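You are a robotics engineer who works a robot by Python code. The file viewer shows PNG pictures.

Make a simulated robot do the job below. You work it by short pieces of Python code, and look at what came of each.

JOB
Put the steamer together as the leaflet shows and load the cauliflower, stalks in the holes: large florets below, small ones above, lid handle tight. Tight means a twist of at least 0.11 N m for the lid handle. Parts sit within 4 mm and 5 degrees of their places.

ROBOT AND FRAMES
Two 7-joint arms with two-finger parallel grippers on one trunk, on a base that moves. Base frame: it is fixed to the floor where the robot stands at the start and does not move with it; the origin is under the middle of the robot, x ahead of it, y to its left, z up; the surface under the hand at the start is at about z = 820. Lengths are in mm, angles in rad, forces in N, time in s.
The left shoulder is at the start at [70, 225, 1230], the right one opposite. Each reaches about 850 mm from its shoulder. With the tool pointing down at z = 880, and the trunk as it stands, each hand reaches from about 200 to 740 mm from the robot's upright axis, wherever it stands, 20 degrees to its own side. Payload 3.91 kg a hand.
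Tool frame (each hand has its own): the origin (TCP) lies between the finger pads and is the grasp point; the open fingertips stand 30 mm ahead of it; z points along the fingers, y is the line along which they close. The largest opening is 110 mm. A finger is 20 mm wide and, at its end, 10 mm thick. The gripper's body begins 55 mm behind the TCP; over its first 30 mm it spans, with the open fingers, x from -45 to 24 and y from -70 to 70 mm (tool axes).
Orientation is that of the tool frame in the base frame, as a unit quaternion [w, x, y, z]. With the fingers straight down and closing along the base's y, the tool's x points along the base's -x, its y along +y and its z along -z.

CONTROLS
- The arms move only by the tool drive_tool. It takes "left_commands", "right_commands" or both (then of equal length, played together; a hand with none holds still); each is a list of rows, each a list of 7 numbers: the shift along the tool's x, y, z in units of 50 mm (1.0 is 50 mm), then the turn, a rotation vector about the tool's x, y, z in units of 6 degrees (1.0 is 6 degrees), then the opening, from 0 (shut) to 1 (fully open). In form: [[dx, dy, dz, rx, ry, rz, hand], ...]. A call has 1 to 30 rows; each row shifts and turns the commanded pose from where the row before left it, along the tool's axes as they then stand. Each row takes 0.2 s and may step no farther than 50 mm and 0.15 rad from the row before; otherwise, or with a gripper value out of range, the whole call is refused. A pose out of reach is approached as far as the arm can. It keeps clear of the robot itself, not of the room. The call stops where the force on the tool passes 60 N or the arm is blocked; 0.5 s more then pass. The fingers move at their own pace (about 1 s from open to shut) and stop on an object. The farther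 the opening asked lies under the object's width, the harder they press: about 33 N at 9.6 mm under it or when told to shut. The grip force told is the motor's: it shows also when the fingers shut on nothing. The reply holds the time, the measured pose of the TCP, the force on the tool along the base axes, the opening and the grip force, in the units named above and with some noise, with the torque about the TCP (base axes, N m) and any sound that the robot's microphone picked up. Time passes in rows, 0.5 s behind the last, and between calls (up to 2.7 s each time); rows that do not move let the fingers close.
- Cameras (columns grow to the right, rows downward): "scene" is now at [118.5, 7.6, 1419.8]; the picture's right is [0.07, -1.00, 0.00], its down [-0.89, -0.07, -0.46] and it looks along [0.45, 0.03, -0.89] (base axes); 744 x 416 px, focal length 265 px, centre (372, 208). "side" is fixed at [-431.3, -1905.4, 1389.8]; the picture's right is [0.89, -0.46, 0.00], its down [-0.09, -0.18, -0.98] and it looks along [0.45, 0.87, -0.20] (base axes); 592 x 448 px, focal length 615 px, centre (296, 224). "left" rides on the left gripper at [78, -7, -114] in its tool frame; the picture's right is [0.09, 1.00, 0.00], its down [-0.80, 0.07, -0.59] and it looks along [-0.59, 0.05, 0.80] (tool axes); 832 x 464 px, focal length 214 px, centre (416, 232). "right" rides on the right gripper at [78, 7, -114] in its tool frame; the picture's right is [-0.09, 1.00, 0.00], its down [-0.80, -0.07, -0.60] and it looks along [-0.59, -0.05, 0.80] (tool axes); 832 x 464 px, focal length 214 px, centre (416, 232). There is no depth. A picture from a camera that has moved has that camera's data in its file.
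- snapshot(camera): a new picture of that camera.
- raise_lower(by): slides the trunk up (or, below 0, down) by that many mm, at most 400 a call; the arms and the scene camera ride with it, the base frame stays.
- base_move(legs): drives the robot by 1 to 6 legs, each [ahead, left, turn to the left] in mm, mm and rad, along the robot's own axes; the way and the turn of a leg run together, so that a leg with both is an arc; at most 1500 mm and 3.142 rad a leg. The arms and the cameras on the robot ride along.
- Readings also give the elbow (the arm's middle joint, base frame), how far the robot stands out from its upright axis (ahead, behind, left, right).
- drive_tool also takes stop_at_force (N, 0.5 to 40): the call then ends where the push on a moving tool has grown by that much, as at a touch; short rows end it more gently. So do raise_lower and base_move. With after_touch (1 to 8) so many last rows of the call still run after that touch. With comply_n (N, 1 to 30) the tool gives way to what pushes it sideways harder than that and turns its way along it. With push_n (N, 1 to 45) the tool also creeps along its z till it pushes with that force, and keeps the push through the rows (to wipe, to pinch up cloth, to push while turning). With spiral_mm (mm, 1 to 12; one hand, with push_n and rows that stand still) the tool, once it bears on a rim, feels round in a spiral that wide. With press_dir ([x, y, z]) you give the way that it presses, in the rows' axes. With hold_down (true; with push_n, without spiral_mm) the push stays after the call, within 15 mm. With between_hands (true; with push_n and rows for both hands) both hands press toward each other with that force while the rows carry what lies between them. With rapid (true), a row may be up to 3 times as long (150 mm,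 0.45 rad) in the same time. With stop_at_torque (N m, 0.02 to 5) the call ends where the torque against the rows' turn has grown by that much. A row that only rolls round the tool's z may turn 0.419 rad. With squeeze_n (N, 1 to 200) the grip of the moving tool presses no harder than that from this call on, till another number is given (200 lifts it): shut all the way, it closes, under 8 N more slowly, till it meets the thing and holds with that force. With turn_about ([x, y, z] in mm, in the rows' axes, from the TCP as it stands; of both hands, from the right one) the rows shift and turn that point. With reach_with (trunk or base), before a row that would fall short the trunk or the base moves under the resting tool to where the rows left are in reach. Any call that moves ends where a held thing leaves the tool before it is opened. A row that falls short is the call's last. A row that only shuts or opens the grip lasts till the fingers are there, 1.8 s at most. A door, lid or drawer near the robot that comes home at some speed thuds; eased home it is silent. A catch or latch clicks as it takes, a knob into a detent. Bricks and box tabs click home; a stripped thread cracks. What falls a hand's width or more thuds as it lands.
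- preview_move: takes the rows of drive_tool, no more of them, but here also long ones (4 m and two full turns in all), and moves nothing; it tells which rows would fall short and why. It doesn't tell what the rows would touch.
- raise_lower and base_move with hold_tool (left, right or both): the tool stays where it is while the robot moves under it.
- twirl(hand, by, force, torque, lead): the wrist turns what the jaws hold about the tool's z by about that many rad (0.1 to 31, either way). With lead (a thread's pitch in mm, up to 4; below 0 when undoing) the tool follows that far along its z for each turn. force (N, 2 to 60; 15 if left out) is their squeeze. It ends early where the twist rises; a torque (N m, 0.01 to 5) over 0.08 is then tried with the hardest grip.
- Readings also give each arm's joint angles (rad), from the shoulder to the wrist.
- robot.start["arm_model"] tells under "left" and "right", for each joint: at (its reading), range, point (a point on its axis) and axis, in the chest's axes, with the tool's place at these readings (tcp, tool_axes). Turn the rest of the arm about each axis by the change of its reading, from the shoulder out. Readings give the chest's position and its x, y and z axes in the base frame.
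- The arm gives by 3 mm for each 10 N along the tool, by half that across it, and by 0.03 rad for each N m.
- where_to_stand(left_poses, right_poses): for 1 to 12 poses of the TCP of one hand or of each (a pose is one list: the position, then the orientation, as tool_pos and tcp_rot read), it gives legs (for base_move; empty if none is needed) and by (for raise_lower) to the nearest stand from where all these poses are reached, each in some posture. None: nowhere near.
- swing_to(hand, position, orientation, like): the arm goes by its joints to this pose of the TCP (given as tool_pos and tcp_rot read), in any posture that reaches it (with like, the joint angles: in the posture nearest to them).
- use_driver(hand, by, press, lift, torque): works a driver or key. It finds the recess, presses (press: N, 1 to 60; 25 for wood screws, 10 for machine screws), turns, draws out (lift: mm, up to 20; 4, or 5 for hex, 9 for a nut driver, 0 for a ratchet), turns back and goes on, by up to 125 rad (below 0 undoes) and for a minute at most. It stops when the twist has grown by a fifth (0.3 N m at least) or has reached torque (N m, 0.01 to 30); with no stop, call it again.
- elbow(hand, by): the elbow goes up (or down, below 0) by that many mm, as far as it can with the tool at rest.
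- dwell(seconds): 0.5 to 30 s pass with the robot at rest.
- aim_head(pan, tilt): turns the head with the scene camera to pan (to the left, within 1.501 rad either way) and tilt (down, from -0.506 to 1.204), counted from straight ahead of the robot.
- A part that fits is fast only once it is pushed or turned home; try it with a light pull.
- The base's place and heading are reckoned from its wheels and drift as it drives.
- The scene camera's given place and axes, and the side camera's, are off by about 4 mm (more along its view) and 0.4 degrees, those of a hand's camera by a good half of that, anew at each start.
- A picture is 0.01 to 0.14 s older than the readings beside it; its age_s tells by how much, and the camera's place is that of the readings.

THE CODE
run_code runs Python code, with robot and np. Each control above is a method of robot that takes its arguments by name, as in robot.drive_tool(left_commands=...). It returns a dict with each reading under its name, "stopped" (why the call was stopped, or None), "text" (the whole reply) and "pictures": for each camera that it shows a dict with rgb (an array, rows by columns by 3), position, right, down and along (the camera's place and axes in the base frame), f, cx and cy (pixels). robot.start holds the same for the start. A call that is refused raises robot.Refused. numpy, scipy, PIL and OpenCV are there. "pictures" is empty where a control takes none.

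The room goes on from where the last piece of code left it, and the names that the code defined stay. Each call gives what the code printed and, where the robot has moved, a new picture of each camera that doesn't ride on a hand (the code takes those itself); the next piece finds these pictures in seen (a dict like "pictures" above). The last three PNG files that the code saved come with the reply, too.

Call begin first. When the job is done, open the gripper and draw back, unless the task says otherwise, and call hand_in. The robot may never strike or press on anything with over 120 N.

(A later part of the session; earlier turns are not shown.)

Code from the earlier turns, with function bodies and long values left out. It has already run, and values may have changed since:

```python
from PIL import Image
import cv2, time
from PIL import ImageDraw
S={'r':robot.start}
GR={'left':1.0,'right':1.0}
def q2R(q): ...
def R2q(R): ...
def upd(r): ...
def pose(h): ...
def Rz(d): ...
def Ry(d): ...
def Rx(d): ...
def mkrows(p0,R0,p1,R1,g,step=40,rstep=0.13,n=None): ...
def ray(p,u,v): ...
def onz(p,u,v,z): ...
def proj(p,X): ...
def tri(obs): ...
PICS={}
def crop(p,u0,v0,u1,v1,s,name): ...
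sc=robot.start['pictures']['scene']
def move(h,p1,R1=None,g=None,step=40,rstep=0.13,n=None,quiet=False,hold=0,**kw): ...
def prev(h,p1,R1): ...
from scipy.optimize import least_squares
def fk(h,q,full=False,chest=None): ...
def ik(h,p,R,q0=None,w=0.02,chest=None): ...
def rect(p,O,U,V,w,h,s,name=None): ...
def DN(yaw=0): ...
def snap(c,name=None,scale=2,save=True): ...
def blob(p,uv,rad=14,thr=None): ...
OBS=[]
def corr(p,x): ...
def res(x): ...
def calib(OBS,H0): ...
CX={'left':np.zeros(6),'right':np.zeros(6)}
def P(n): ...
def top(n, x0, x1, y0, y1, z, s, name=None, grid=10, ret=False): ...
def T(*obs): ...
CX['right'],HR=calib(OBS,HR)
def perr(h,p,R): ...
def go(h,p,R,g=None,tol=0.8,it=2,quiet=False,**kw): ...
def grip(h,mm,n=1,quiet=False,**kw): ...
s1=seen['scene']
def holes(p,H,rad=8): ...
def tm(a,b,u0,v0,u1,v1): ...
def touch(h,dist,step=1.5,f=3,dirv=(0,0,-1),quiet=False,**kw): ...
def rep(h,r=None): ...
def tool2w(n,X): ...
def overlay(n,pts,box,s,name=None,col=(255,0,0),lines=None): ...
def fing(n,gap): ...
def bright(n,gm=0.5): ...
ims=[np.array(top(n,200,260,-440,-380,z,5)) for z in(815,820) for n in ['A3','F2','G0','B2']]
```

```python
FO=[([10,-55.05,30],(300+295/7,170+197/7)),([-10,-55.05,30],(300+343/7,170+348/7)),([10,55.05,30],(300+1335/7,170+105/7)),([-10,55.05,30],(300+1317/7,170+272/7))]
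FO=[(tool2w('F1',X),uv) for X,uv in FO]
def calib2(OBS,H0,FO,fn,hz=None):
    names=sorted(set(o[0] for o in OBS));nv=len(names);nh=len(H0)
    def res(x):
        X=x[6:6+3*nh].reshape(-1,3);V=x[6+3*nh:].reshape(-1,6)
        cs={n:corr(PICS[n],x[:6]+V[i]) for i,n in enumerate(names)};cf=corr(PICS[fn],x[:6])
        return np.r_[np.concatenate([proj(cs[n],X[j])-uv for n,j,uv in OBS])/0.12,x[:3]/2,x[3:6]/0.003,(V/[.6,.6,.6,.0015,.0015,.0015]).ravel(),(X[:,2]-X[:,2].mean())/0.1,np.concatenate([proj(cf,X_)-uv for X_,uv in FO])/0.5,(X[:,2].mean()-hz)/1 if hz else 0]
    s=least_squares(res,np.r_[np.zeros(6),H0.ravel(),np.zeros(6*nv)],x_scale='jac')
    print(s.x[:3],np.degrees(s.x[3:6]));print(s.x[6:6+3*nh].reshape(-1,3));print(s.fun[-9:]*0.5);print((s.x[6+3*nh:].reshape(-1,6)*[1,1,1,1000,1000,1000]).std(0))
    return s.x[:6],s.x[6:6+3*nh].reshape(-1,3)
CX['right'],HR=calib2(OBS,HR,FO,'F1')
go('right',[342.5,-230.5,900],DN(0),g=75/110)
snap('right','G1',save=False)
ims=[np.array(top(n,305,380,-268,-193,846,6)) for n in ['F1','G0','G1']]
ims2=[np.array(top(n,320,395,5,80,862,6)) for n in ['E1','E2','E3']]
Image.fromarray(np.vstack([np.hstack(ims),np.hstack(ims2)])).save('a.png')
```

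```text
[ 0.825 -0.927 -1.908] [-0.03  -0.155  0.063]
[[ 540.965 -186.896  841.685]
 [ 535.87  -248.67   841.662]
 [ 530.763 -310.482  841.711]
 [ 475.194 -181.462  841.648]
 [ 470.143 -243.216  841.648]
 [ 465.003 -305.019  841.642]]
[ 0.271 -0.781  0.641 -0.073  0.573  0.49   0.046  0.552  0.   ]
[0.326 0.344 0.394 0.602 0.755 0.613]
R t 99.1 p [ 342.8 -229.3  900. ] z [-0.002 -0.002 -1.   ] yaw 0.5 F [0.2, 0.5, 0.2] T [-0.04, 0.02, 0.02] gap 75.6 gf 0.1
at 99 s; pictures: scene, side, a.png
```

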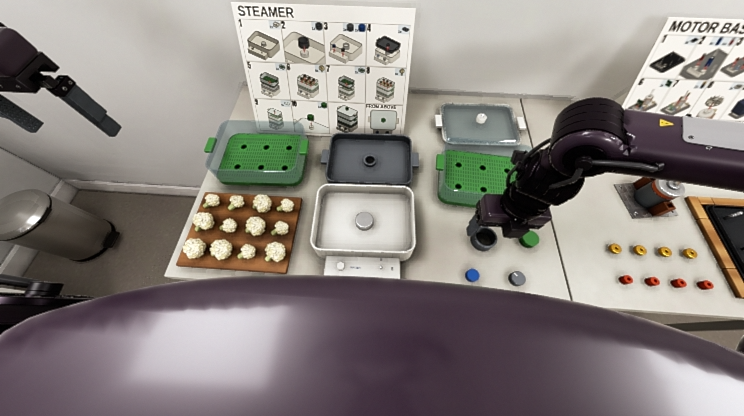

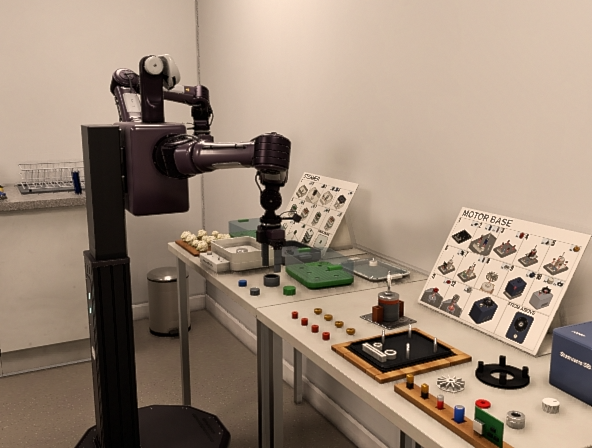

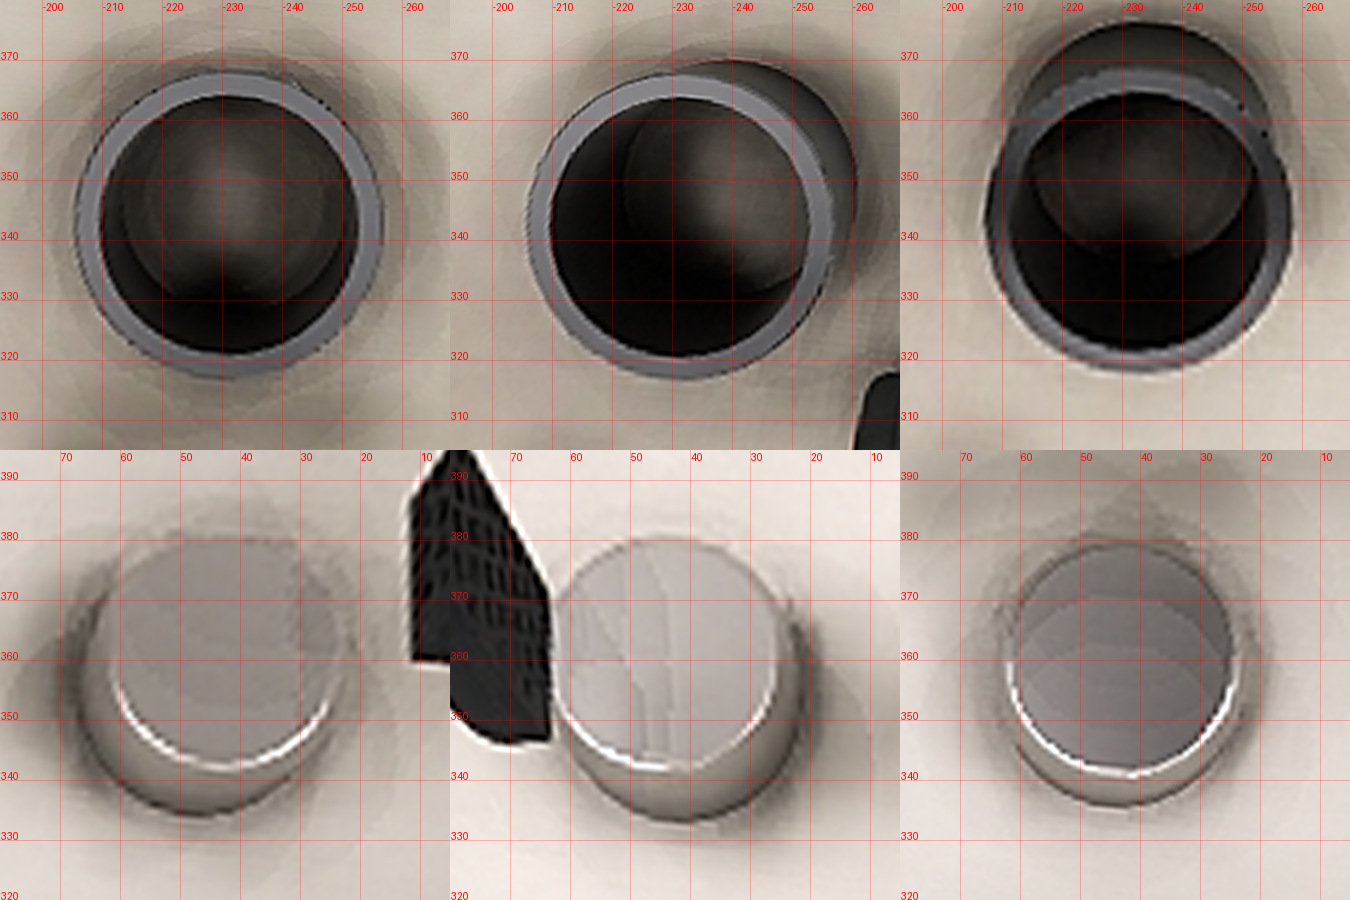

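```python
go('right',[343,-231.8,856],DN(0),step=20)
grip('right',0,n=2,squeeze_n=20)
snap('right','G2',save=False)
p0,_=pose('right')
move('right',[343,-231.8,960],DN(0),step=30,quiet=True)
move('right',[359.5,43,960],DN(0),quiet=True)
go('right',[359.5,43,945],DN(0))
snap('right','G3')
def circ(c,r,n=48):
    a=np.linspace(0,2*np.pi,n);return np.array(c,float)+np.stack([r*np.cos(a),r*np.sin(a),0*a],1)
overlay('G3',[],(350,130,480,260),8,'a',lines=[circ([359.5,43,864],19),tool2w('G3',circ([0,0,p0[2]-846],25.5)),tool2w('G3',circ([0,0,p0[2]-819],25.5))])
```

```text
R t 101.2 p [ 344.2 -230.   856.4] z [ 0.004 -0.002 -1.   ] yaw -0.0 F [0.4, 0.3, 0.5] T [0.01, -0.04, 0.0] gap 75.6 gf 0.0
R t 103.2 p [ 343.8 -229.9  856.6] z [-0.    -0.006 -1.   ] yaw -0.1 F [-0.09, 0.2, -0.01] T [0.01, 0.03, 0.01] gap 51.1 gf 17.8
R t 108.4 p [360.8  42.9 944.6] z [-0.004  0.006 -1.   ] yaw -0.3 F [-0.9, 0.1, -0.4] T [0.02, 0.0, -0.02] gap 51.1 gf 17.9
at 108 s; pictures: scene, side, G3.png, a.png
```

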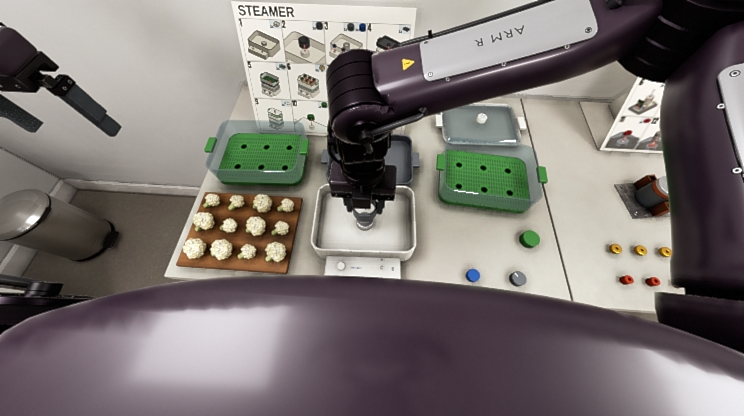

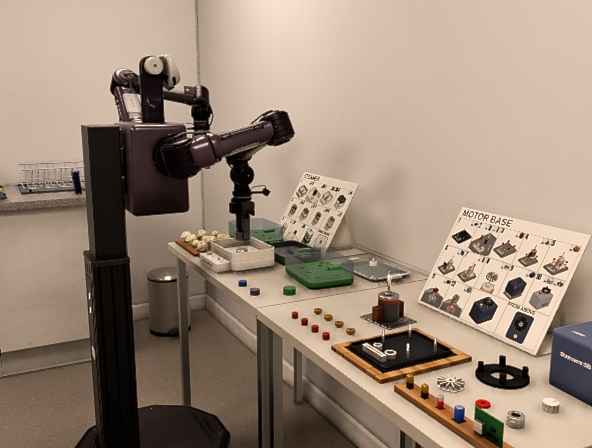

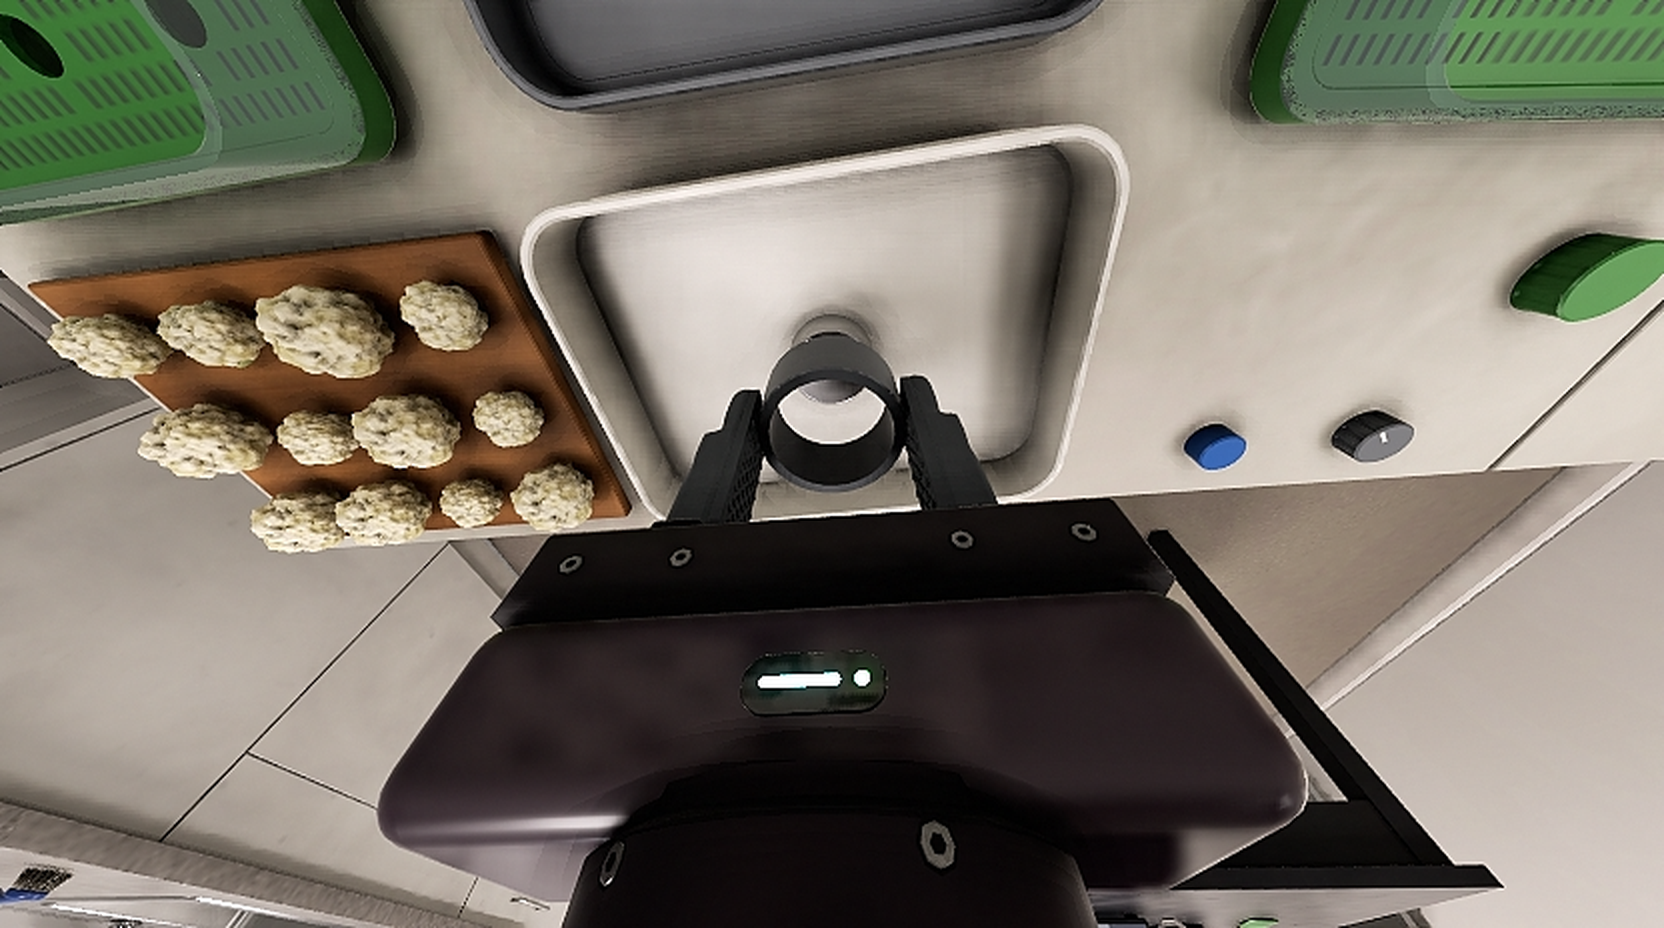

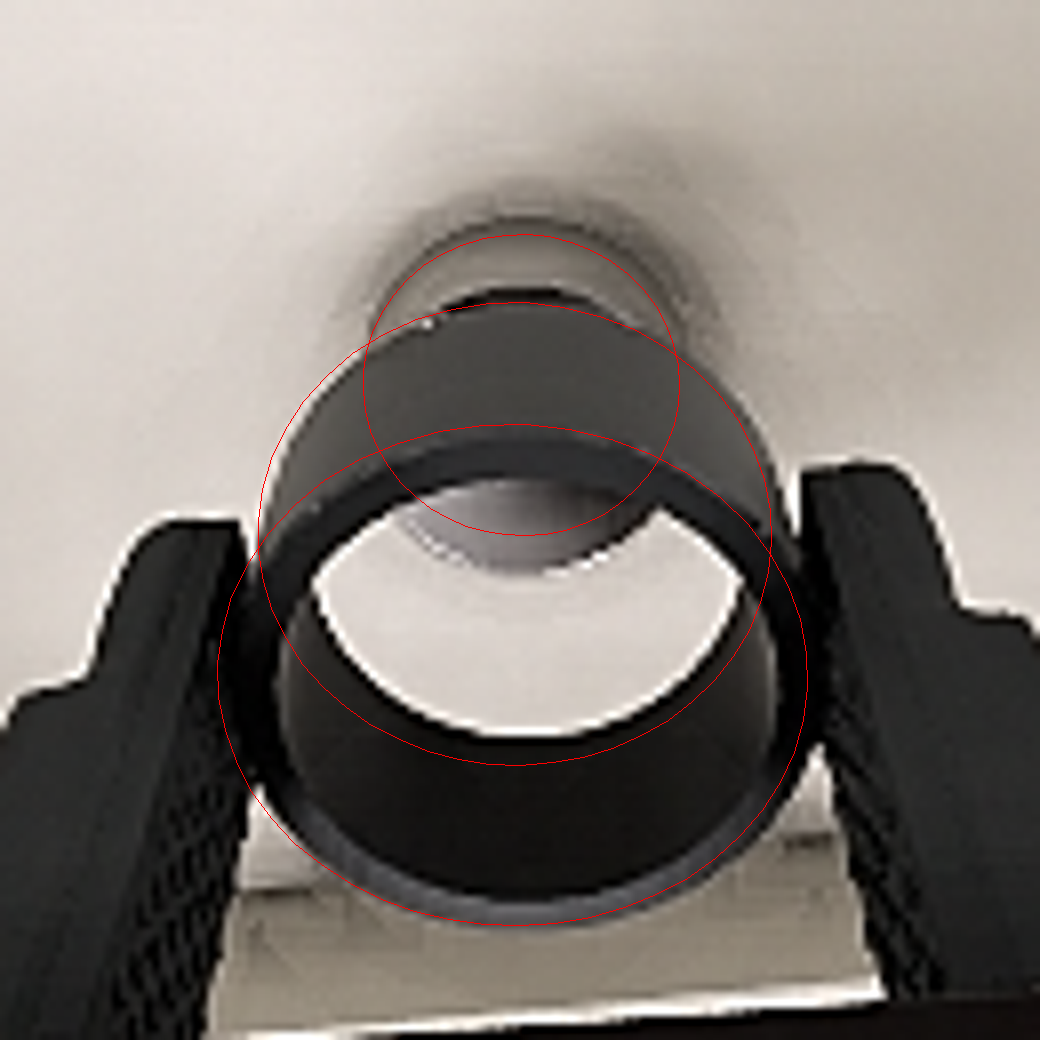

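```python
go('right',[359.5,-20,945],DN(0));snap('right','G4',save=False)
go('right',[320,43,945],DN(0));snap('right','G5',save=False)
go('right',[359.5,100,945],DN(0));snap('right','G6',save=False)
ims=[[np.array(top(n,325,395,8,78,z,4.5)) for n in ['G3','G4','G5','G6','E3']] for z in(848,864,870)]
Image.fromarray(np.vstack([np.hstack(i) for i in ims])).save('a.png')
top('G3',260,450,-80,170,887,6,'b')
```

```text
R t 110.7 p [359.6 -19.7 946.5] z [-0.002 -0.002 -1.   ] yaw 0.0 F [-0.1, 0.4, -0.1] T [0.0, 0.0, 0.01] gap 51.1 gf 17.7
R t 113.1 p [319.4  44.  946.2] z [ 0.006  0.    -1.   ] yaw 0.0 F [-0.8, -0.3, -0.1] T [0.0, -0.02, -0.01] gap 51.1 gf 17.8
R t 115.4 p [359.  100.  944.9] z [ 0.  0. -1.] yaw 0.0 F [-0.4, -0.4, -0.7] T [-0.03, 0.04, 0.05] gap 51.1 gf 17.3
at 115 s; pictures: scene, side, a.png, b.png
```

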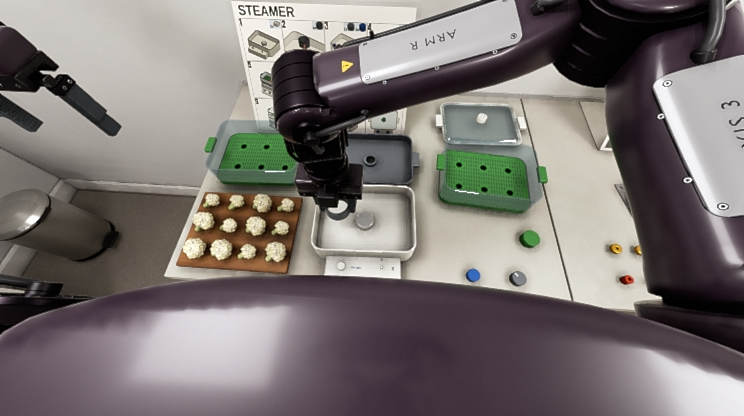

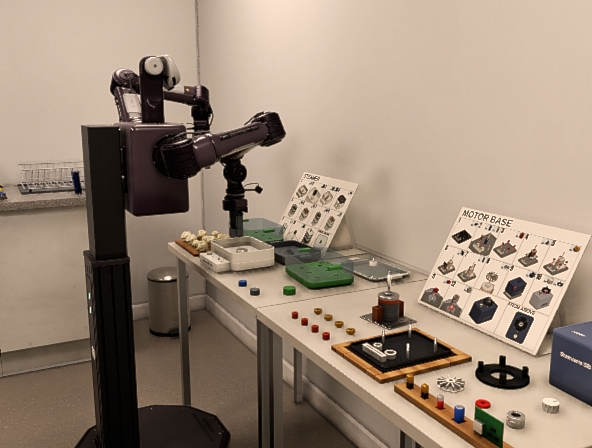

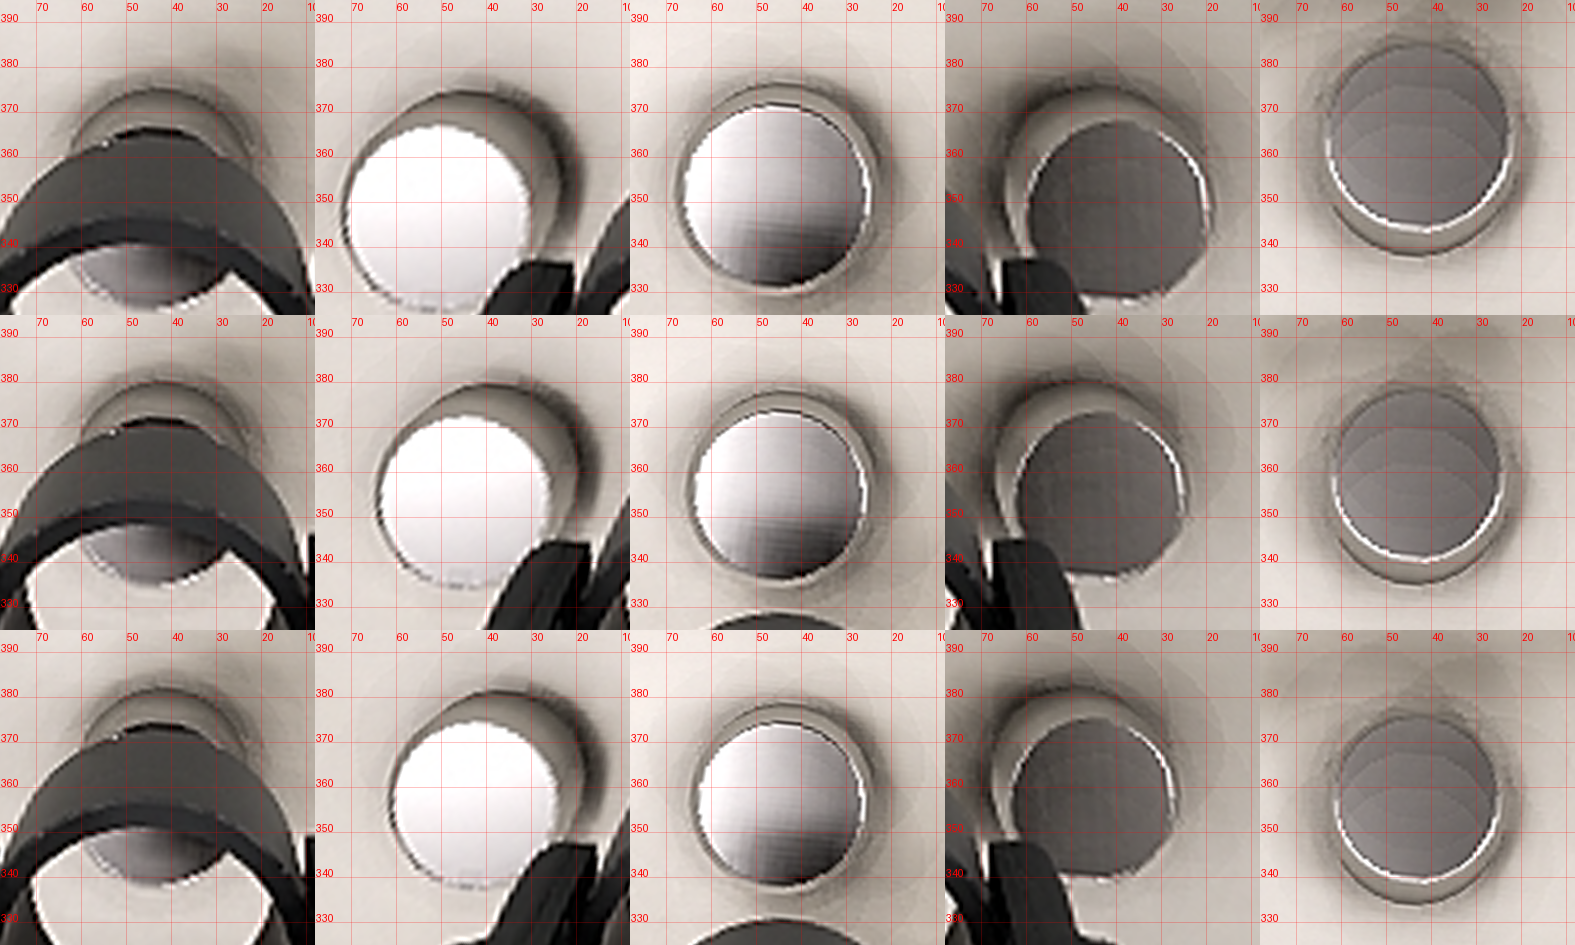

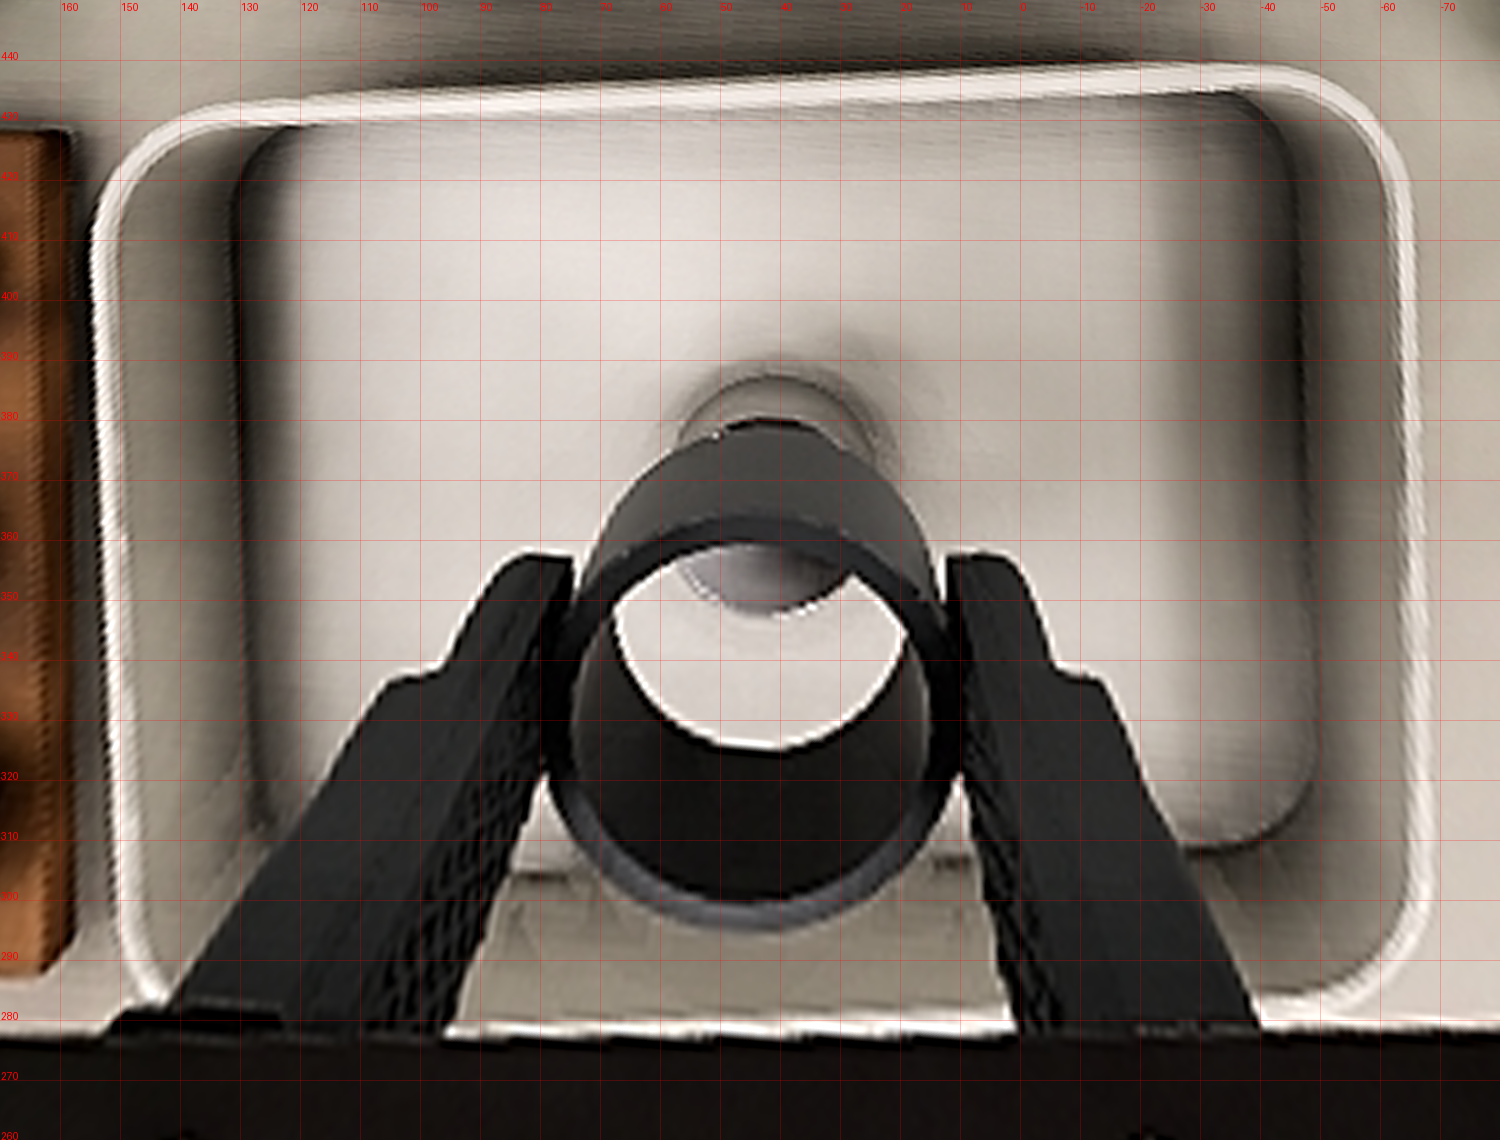

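```python
go('right',[355.5,44.5,945],DN(0),quiet=True)
go('right',[355.5,44.5,912],DN(0),step=15)
snap('right','G7',save=False)
touch('right',30,step=1.5,f=4)
snap('right','G8',save=False)
Image.fromarray(np.hstack([np.array(overlay(n,[],(350,130,480,260),6)) for n in('G7','G8')])).save('a.png')
```

```text
R t 120.4 p [354.4  43.9 912.1] z [-0.006  0.002 -1.   ] yaw -0.0 F [0.3, 0.5, -0.3] T [-0.02, -0.01, -0.03] gap 51.1 gf 18.4
R t 124.0 p [356.4  44.4 892.5] z [-0.004  0.002 -1.   ] yaw 0.1 F [0.3, -0.2, -1.1] T [0.04, 0.03, -0.01] gap 51.1 gf 17.9
    >> stopped in row 15 (right hand): the force on the tool changed by as much as was asked; the commanded pose now lies on the row's line, as far along as the tool got
at 124 s; pictures: scene, side, a.png
```

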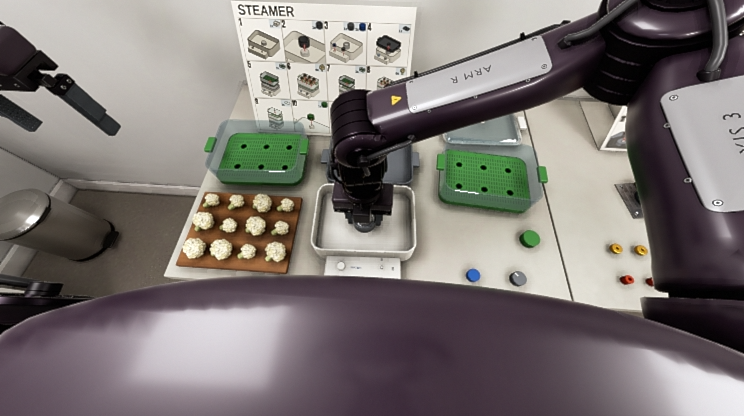

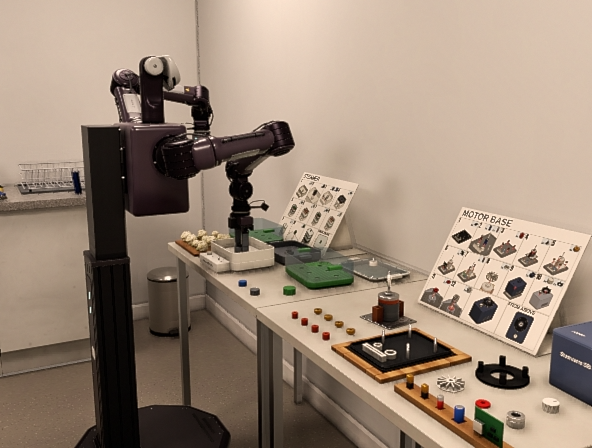

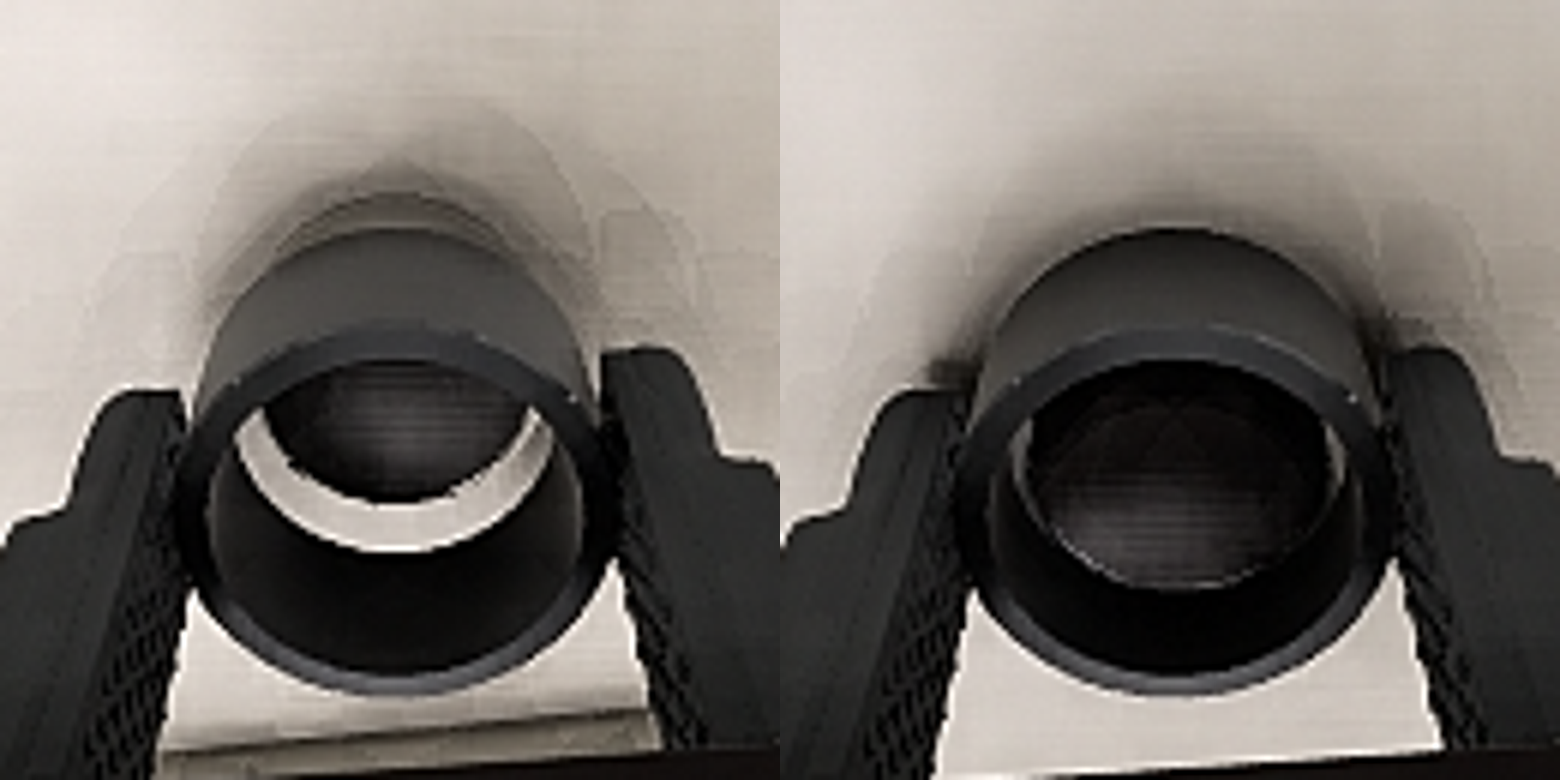

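```python
def push(h,f,n=8,**kw):
    r=upd(robot.drive_tool(**{h+'_commands':[[0,0,0,0,0,0,GR[h]]]*n},push_n=f,**kw));rep(h);return r
push('right',6)
push('right',14)
snap('right','G9',save=False)
Image.fromarray(np.hstack([np.array(overlay(n,[],(350,130,480,260),6)) for n in('G8','G9')])).save('a.png')
```

```text
R t 125.8 p [356.3  44.4 892.1] z [-0.002 -0.    -1.   ] yaw 0.0 F [-0.76, -0.28, 5.72] T [-0.14, -0.11, -0.05] gap 51.1 gf 17.6
R t 127.5 p [356.3  44.5 892. ] z [-0.002 -0.    -1.   ] yaw 0.0 F [-1.01, -1.53, 12.9] T [-0.06, -0.06, 0.0] gap 51.1 gf 17.7
at 128 s; pictures: scene, side, a.png
```

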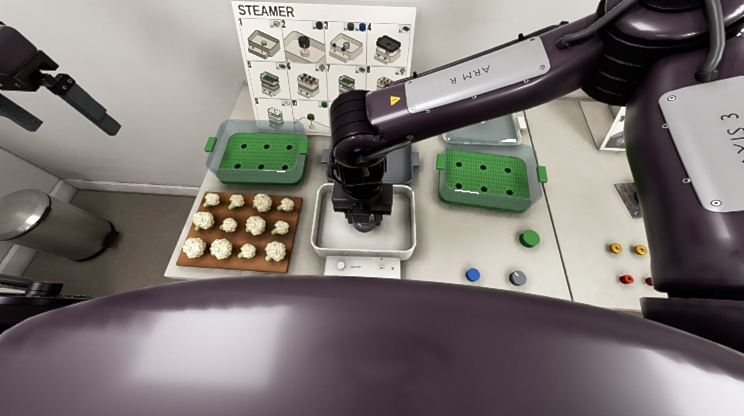

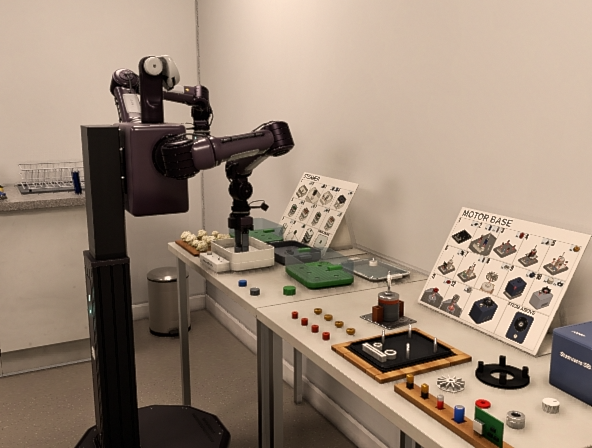

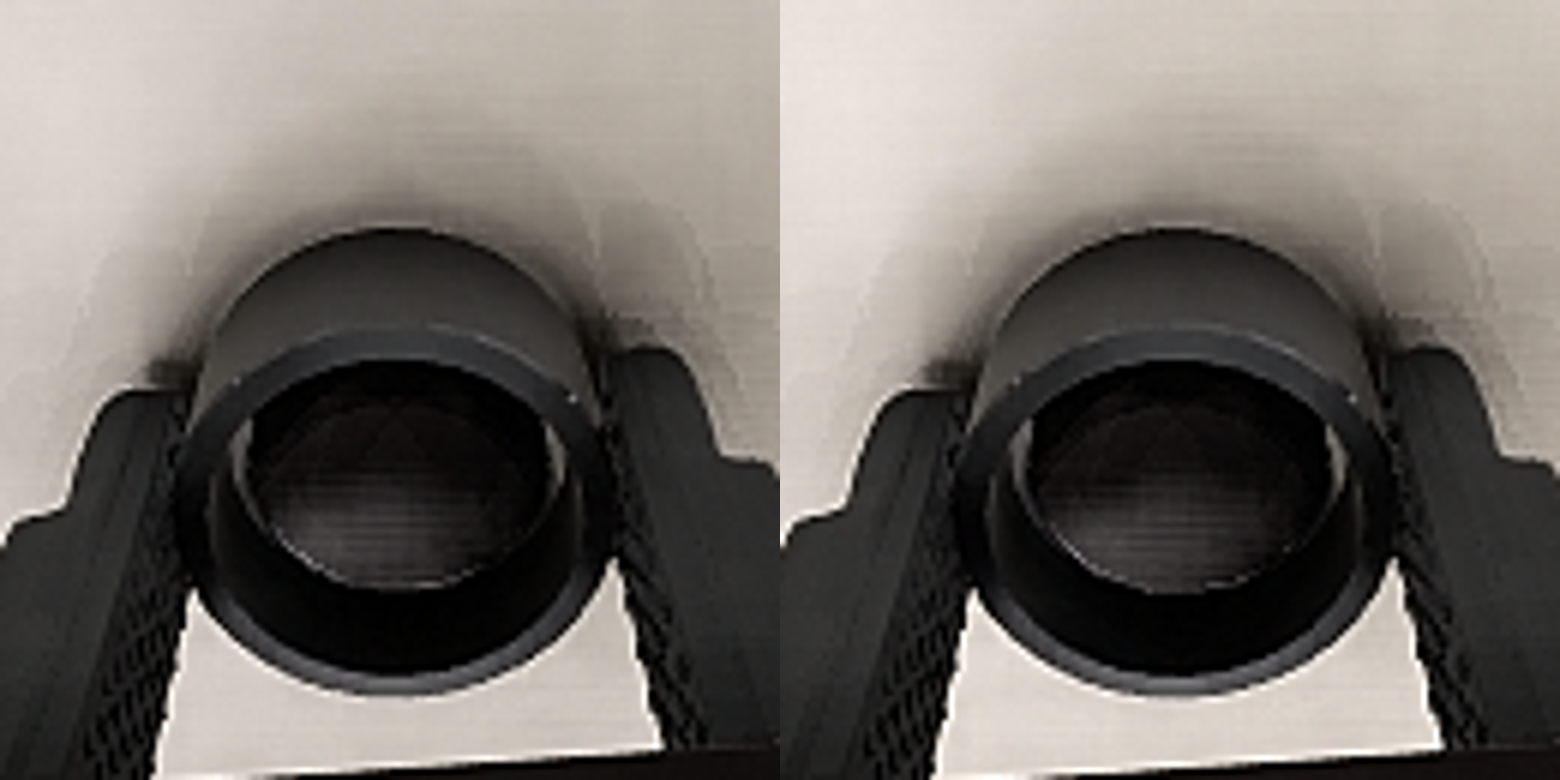

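```python
grip('right',70,n=2)
p0,_=pose('right')
move('right',[p0[0],p0[1],945],DN(0),quiet=True)
go('right',[356,-15,945],DN(0),g=0,quiet=True);grip('right',0,quiet=True)
go('right',[356,-15,895],DN(0),step=20)
touch('right',20,step=1)
push('right',5,n=5)
move('right',[356,-15,945],DN(0),quiet=True)
go('right',[300,20,945],DN(0),g=60/110);snap('right','G10')
```

```text
R t 129.0 p [356.   44.6 890.2] z [ 0.     0.004 -1.   ] yaw -0.1 F [0.13, 0.06, 0.2] T [0.01, 0.06, 0.0] gap 70.0 gf 0.0
R t 134.9 p [356.2 -15.6 895.1] z [-0.002  0.004 -1.   ] yaw -0.0 F [-0.2, -0.2, 0.1] T [-0.02, 0.04, -0.01] gap 0.1 gf 16.4
R t 137.7 p [357.3 -17.6 886.8] z [-0.002  0.004 -1.   ] yaw 0.1 F [0.1, 1.1, 0.3] T [0.04, -0.01, -0.02] gap 0.1 gf 16.6
    >> stopped in row 11 (right hand): the force on the tool changed by as much as was asked; the commanded pose now lies on the row's line, as far along as the tool got
R t 138.8 p [357.  -17.8 886.7] z [-0.002  0.004 -1.   ] yaw 0.1 F [-0.64, -0.35, 4.65] T [-0.01, 0.02, 0.02] gap 0.1 gf 16.0
R t 141.9 p [300.6  20.9 944.8] z [ 0.002 -0.    -1.   ] yaw -0.1 F [0.1, -0.5, 0.6] T [-0.01, 0.01, 0.01] gap 59.8 gf 0.0
at 142 s; pictures: scene, side, G10.png
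```

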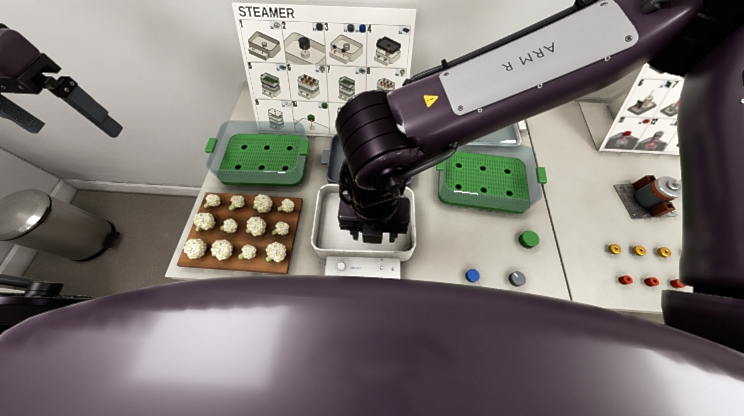

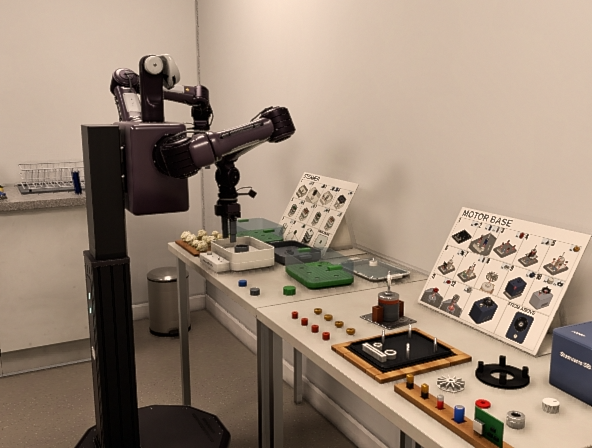

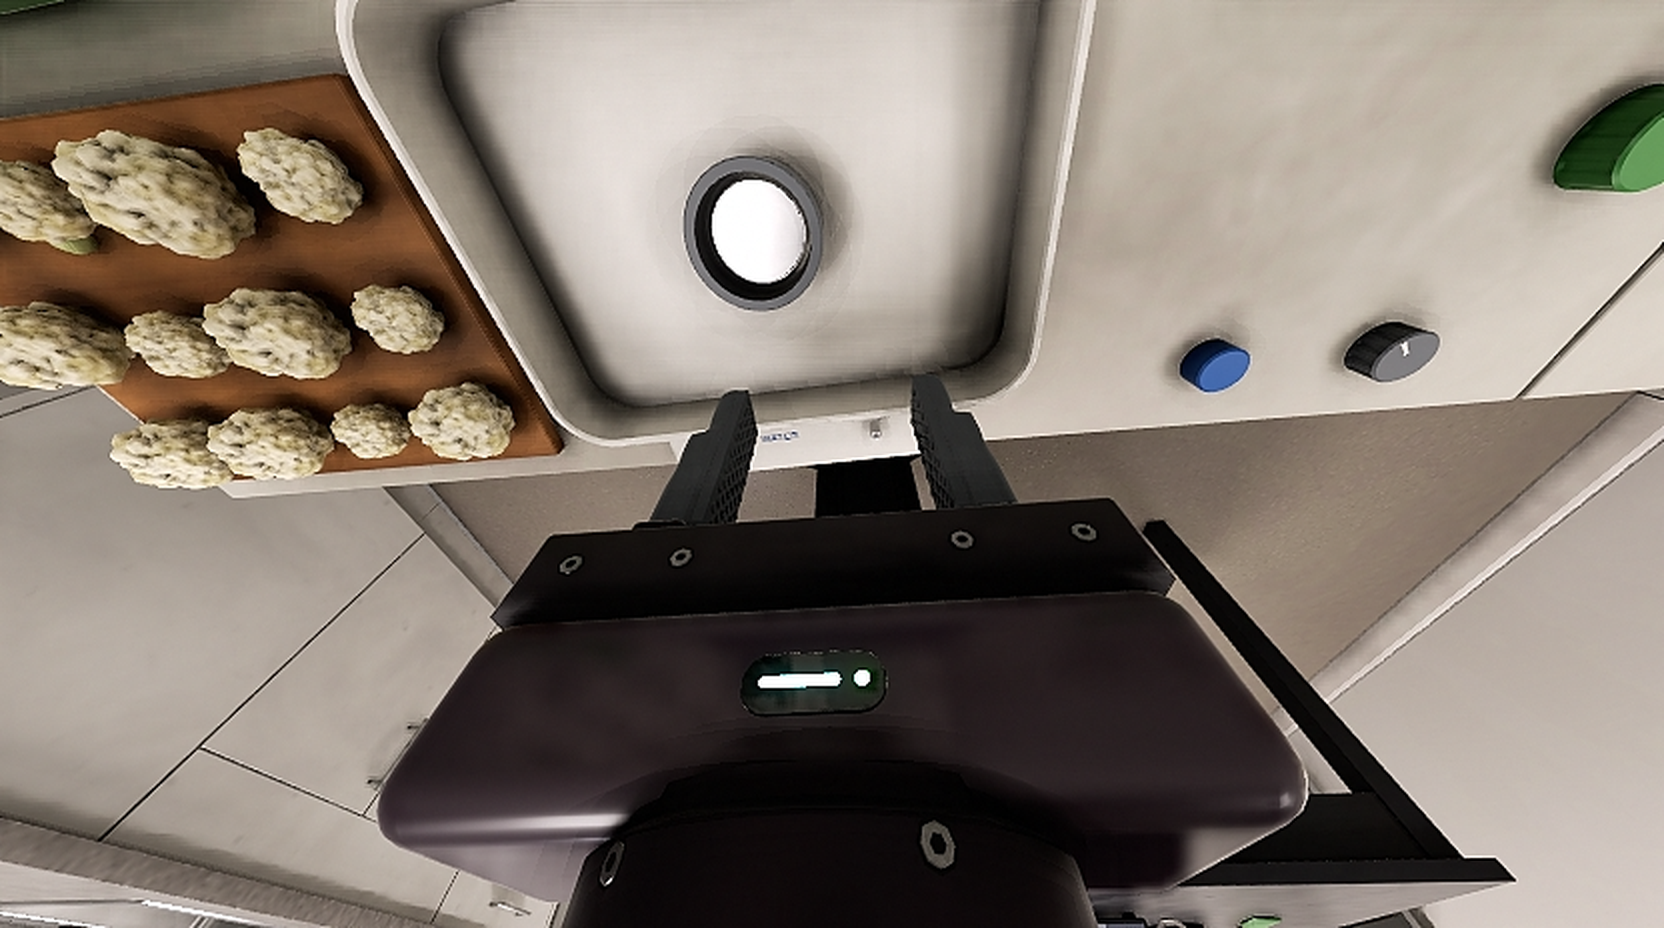

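```python
prev('right',[252,84.5,885],DN(2))
go('right',[245,-1,925],DN(2),g=80/110);snap('right','H1',save=False)
go('right',[225,42,925],DN(2));snap('right','H2')
go('right',[245,84,925],DN(2));snap('right','H3',save=False)
print(S['r']['right_joint angles'])
ims=[[np.array(top(n,235,275,y-20,y+20,862,10,grid=5)) for n in ['H1','H2','H3','E2']] for y in(0,85)]
Image.fromarray(np.vstack([np.hstack(i) for i in ims])).save('a.png')
```

```text
every row is in reach
R t 144.1 p [243.7   0.3 925.6] z [-0.     0.004 -1.   ] yaw 2.1 F [-0.2, -0.2, -0.6] T [-0.03, 0.0, 0.0] gap 79.8 gf 0.2
R t 146.4 p [225.2  41.1 924.2] z [ 0.006  0.    -1.   ] yaw 2.1 F [-0.3, -0.3, 0.2] T [-0.01, 0.0, -0.01] gap 79.8 gf 0.0
R t 148.8 p [244.6  85.1 926. ] z [ 0.006 -0.002 -1.   ] yaw 1.9 F [-0.7, 0.2, 0.3] T [0.01, 0.02, 0.01] gap 79.8 gf 0.1
[1.808, -0.155, -1.833, 2.007, -1.206, 0.082, 0.545]
at 149 s; pictures: scene, side, H2.png, a.png
```

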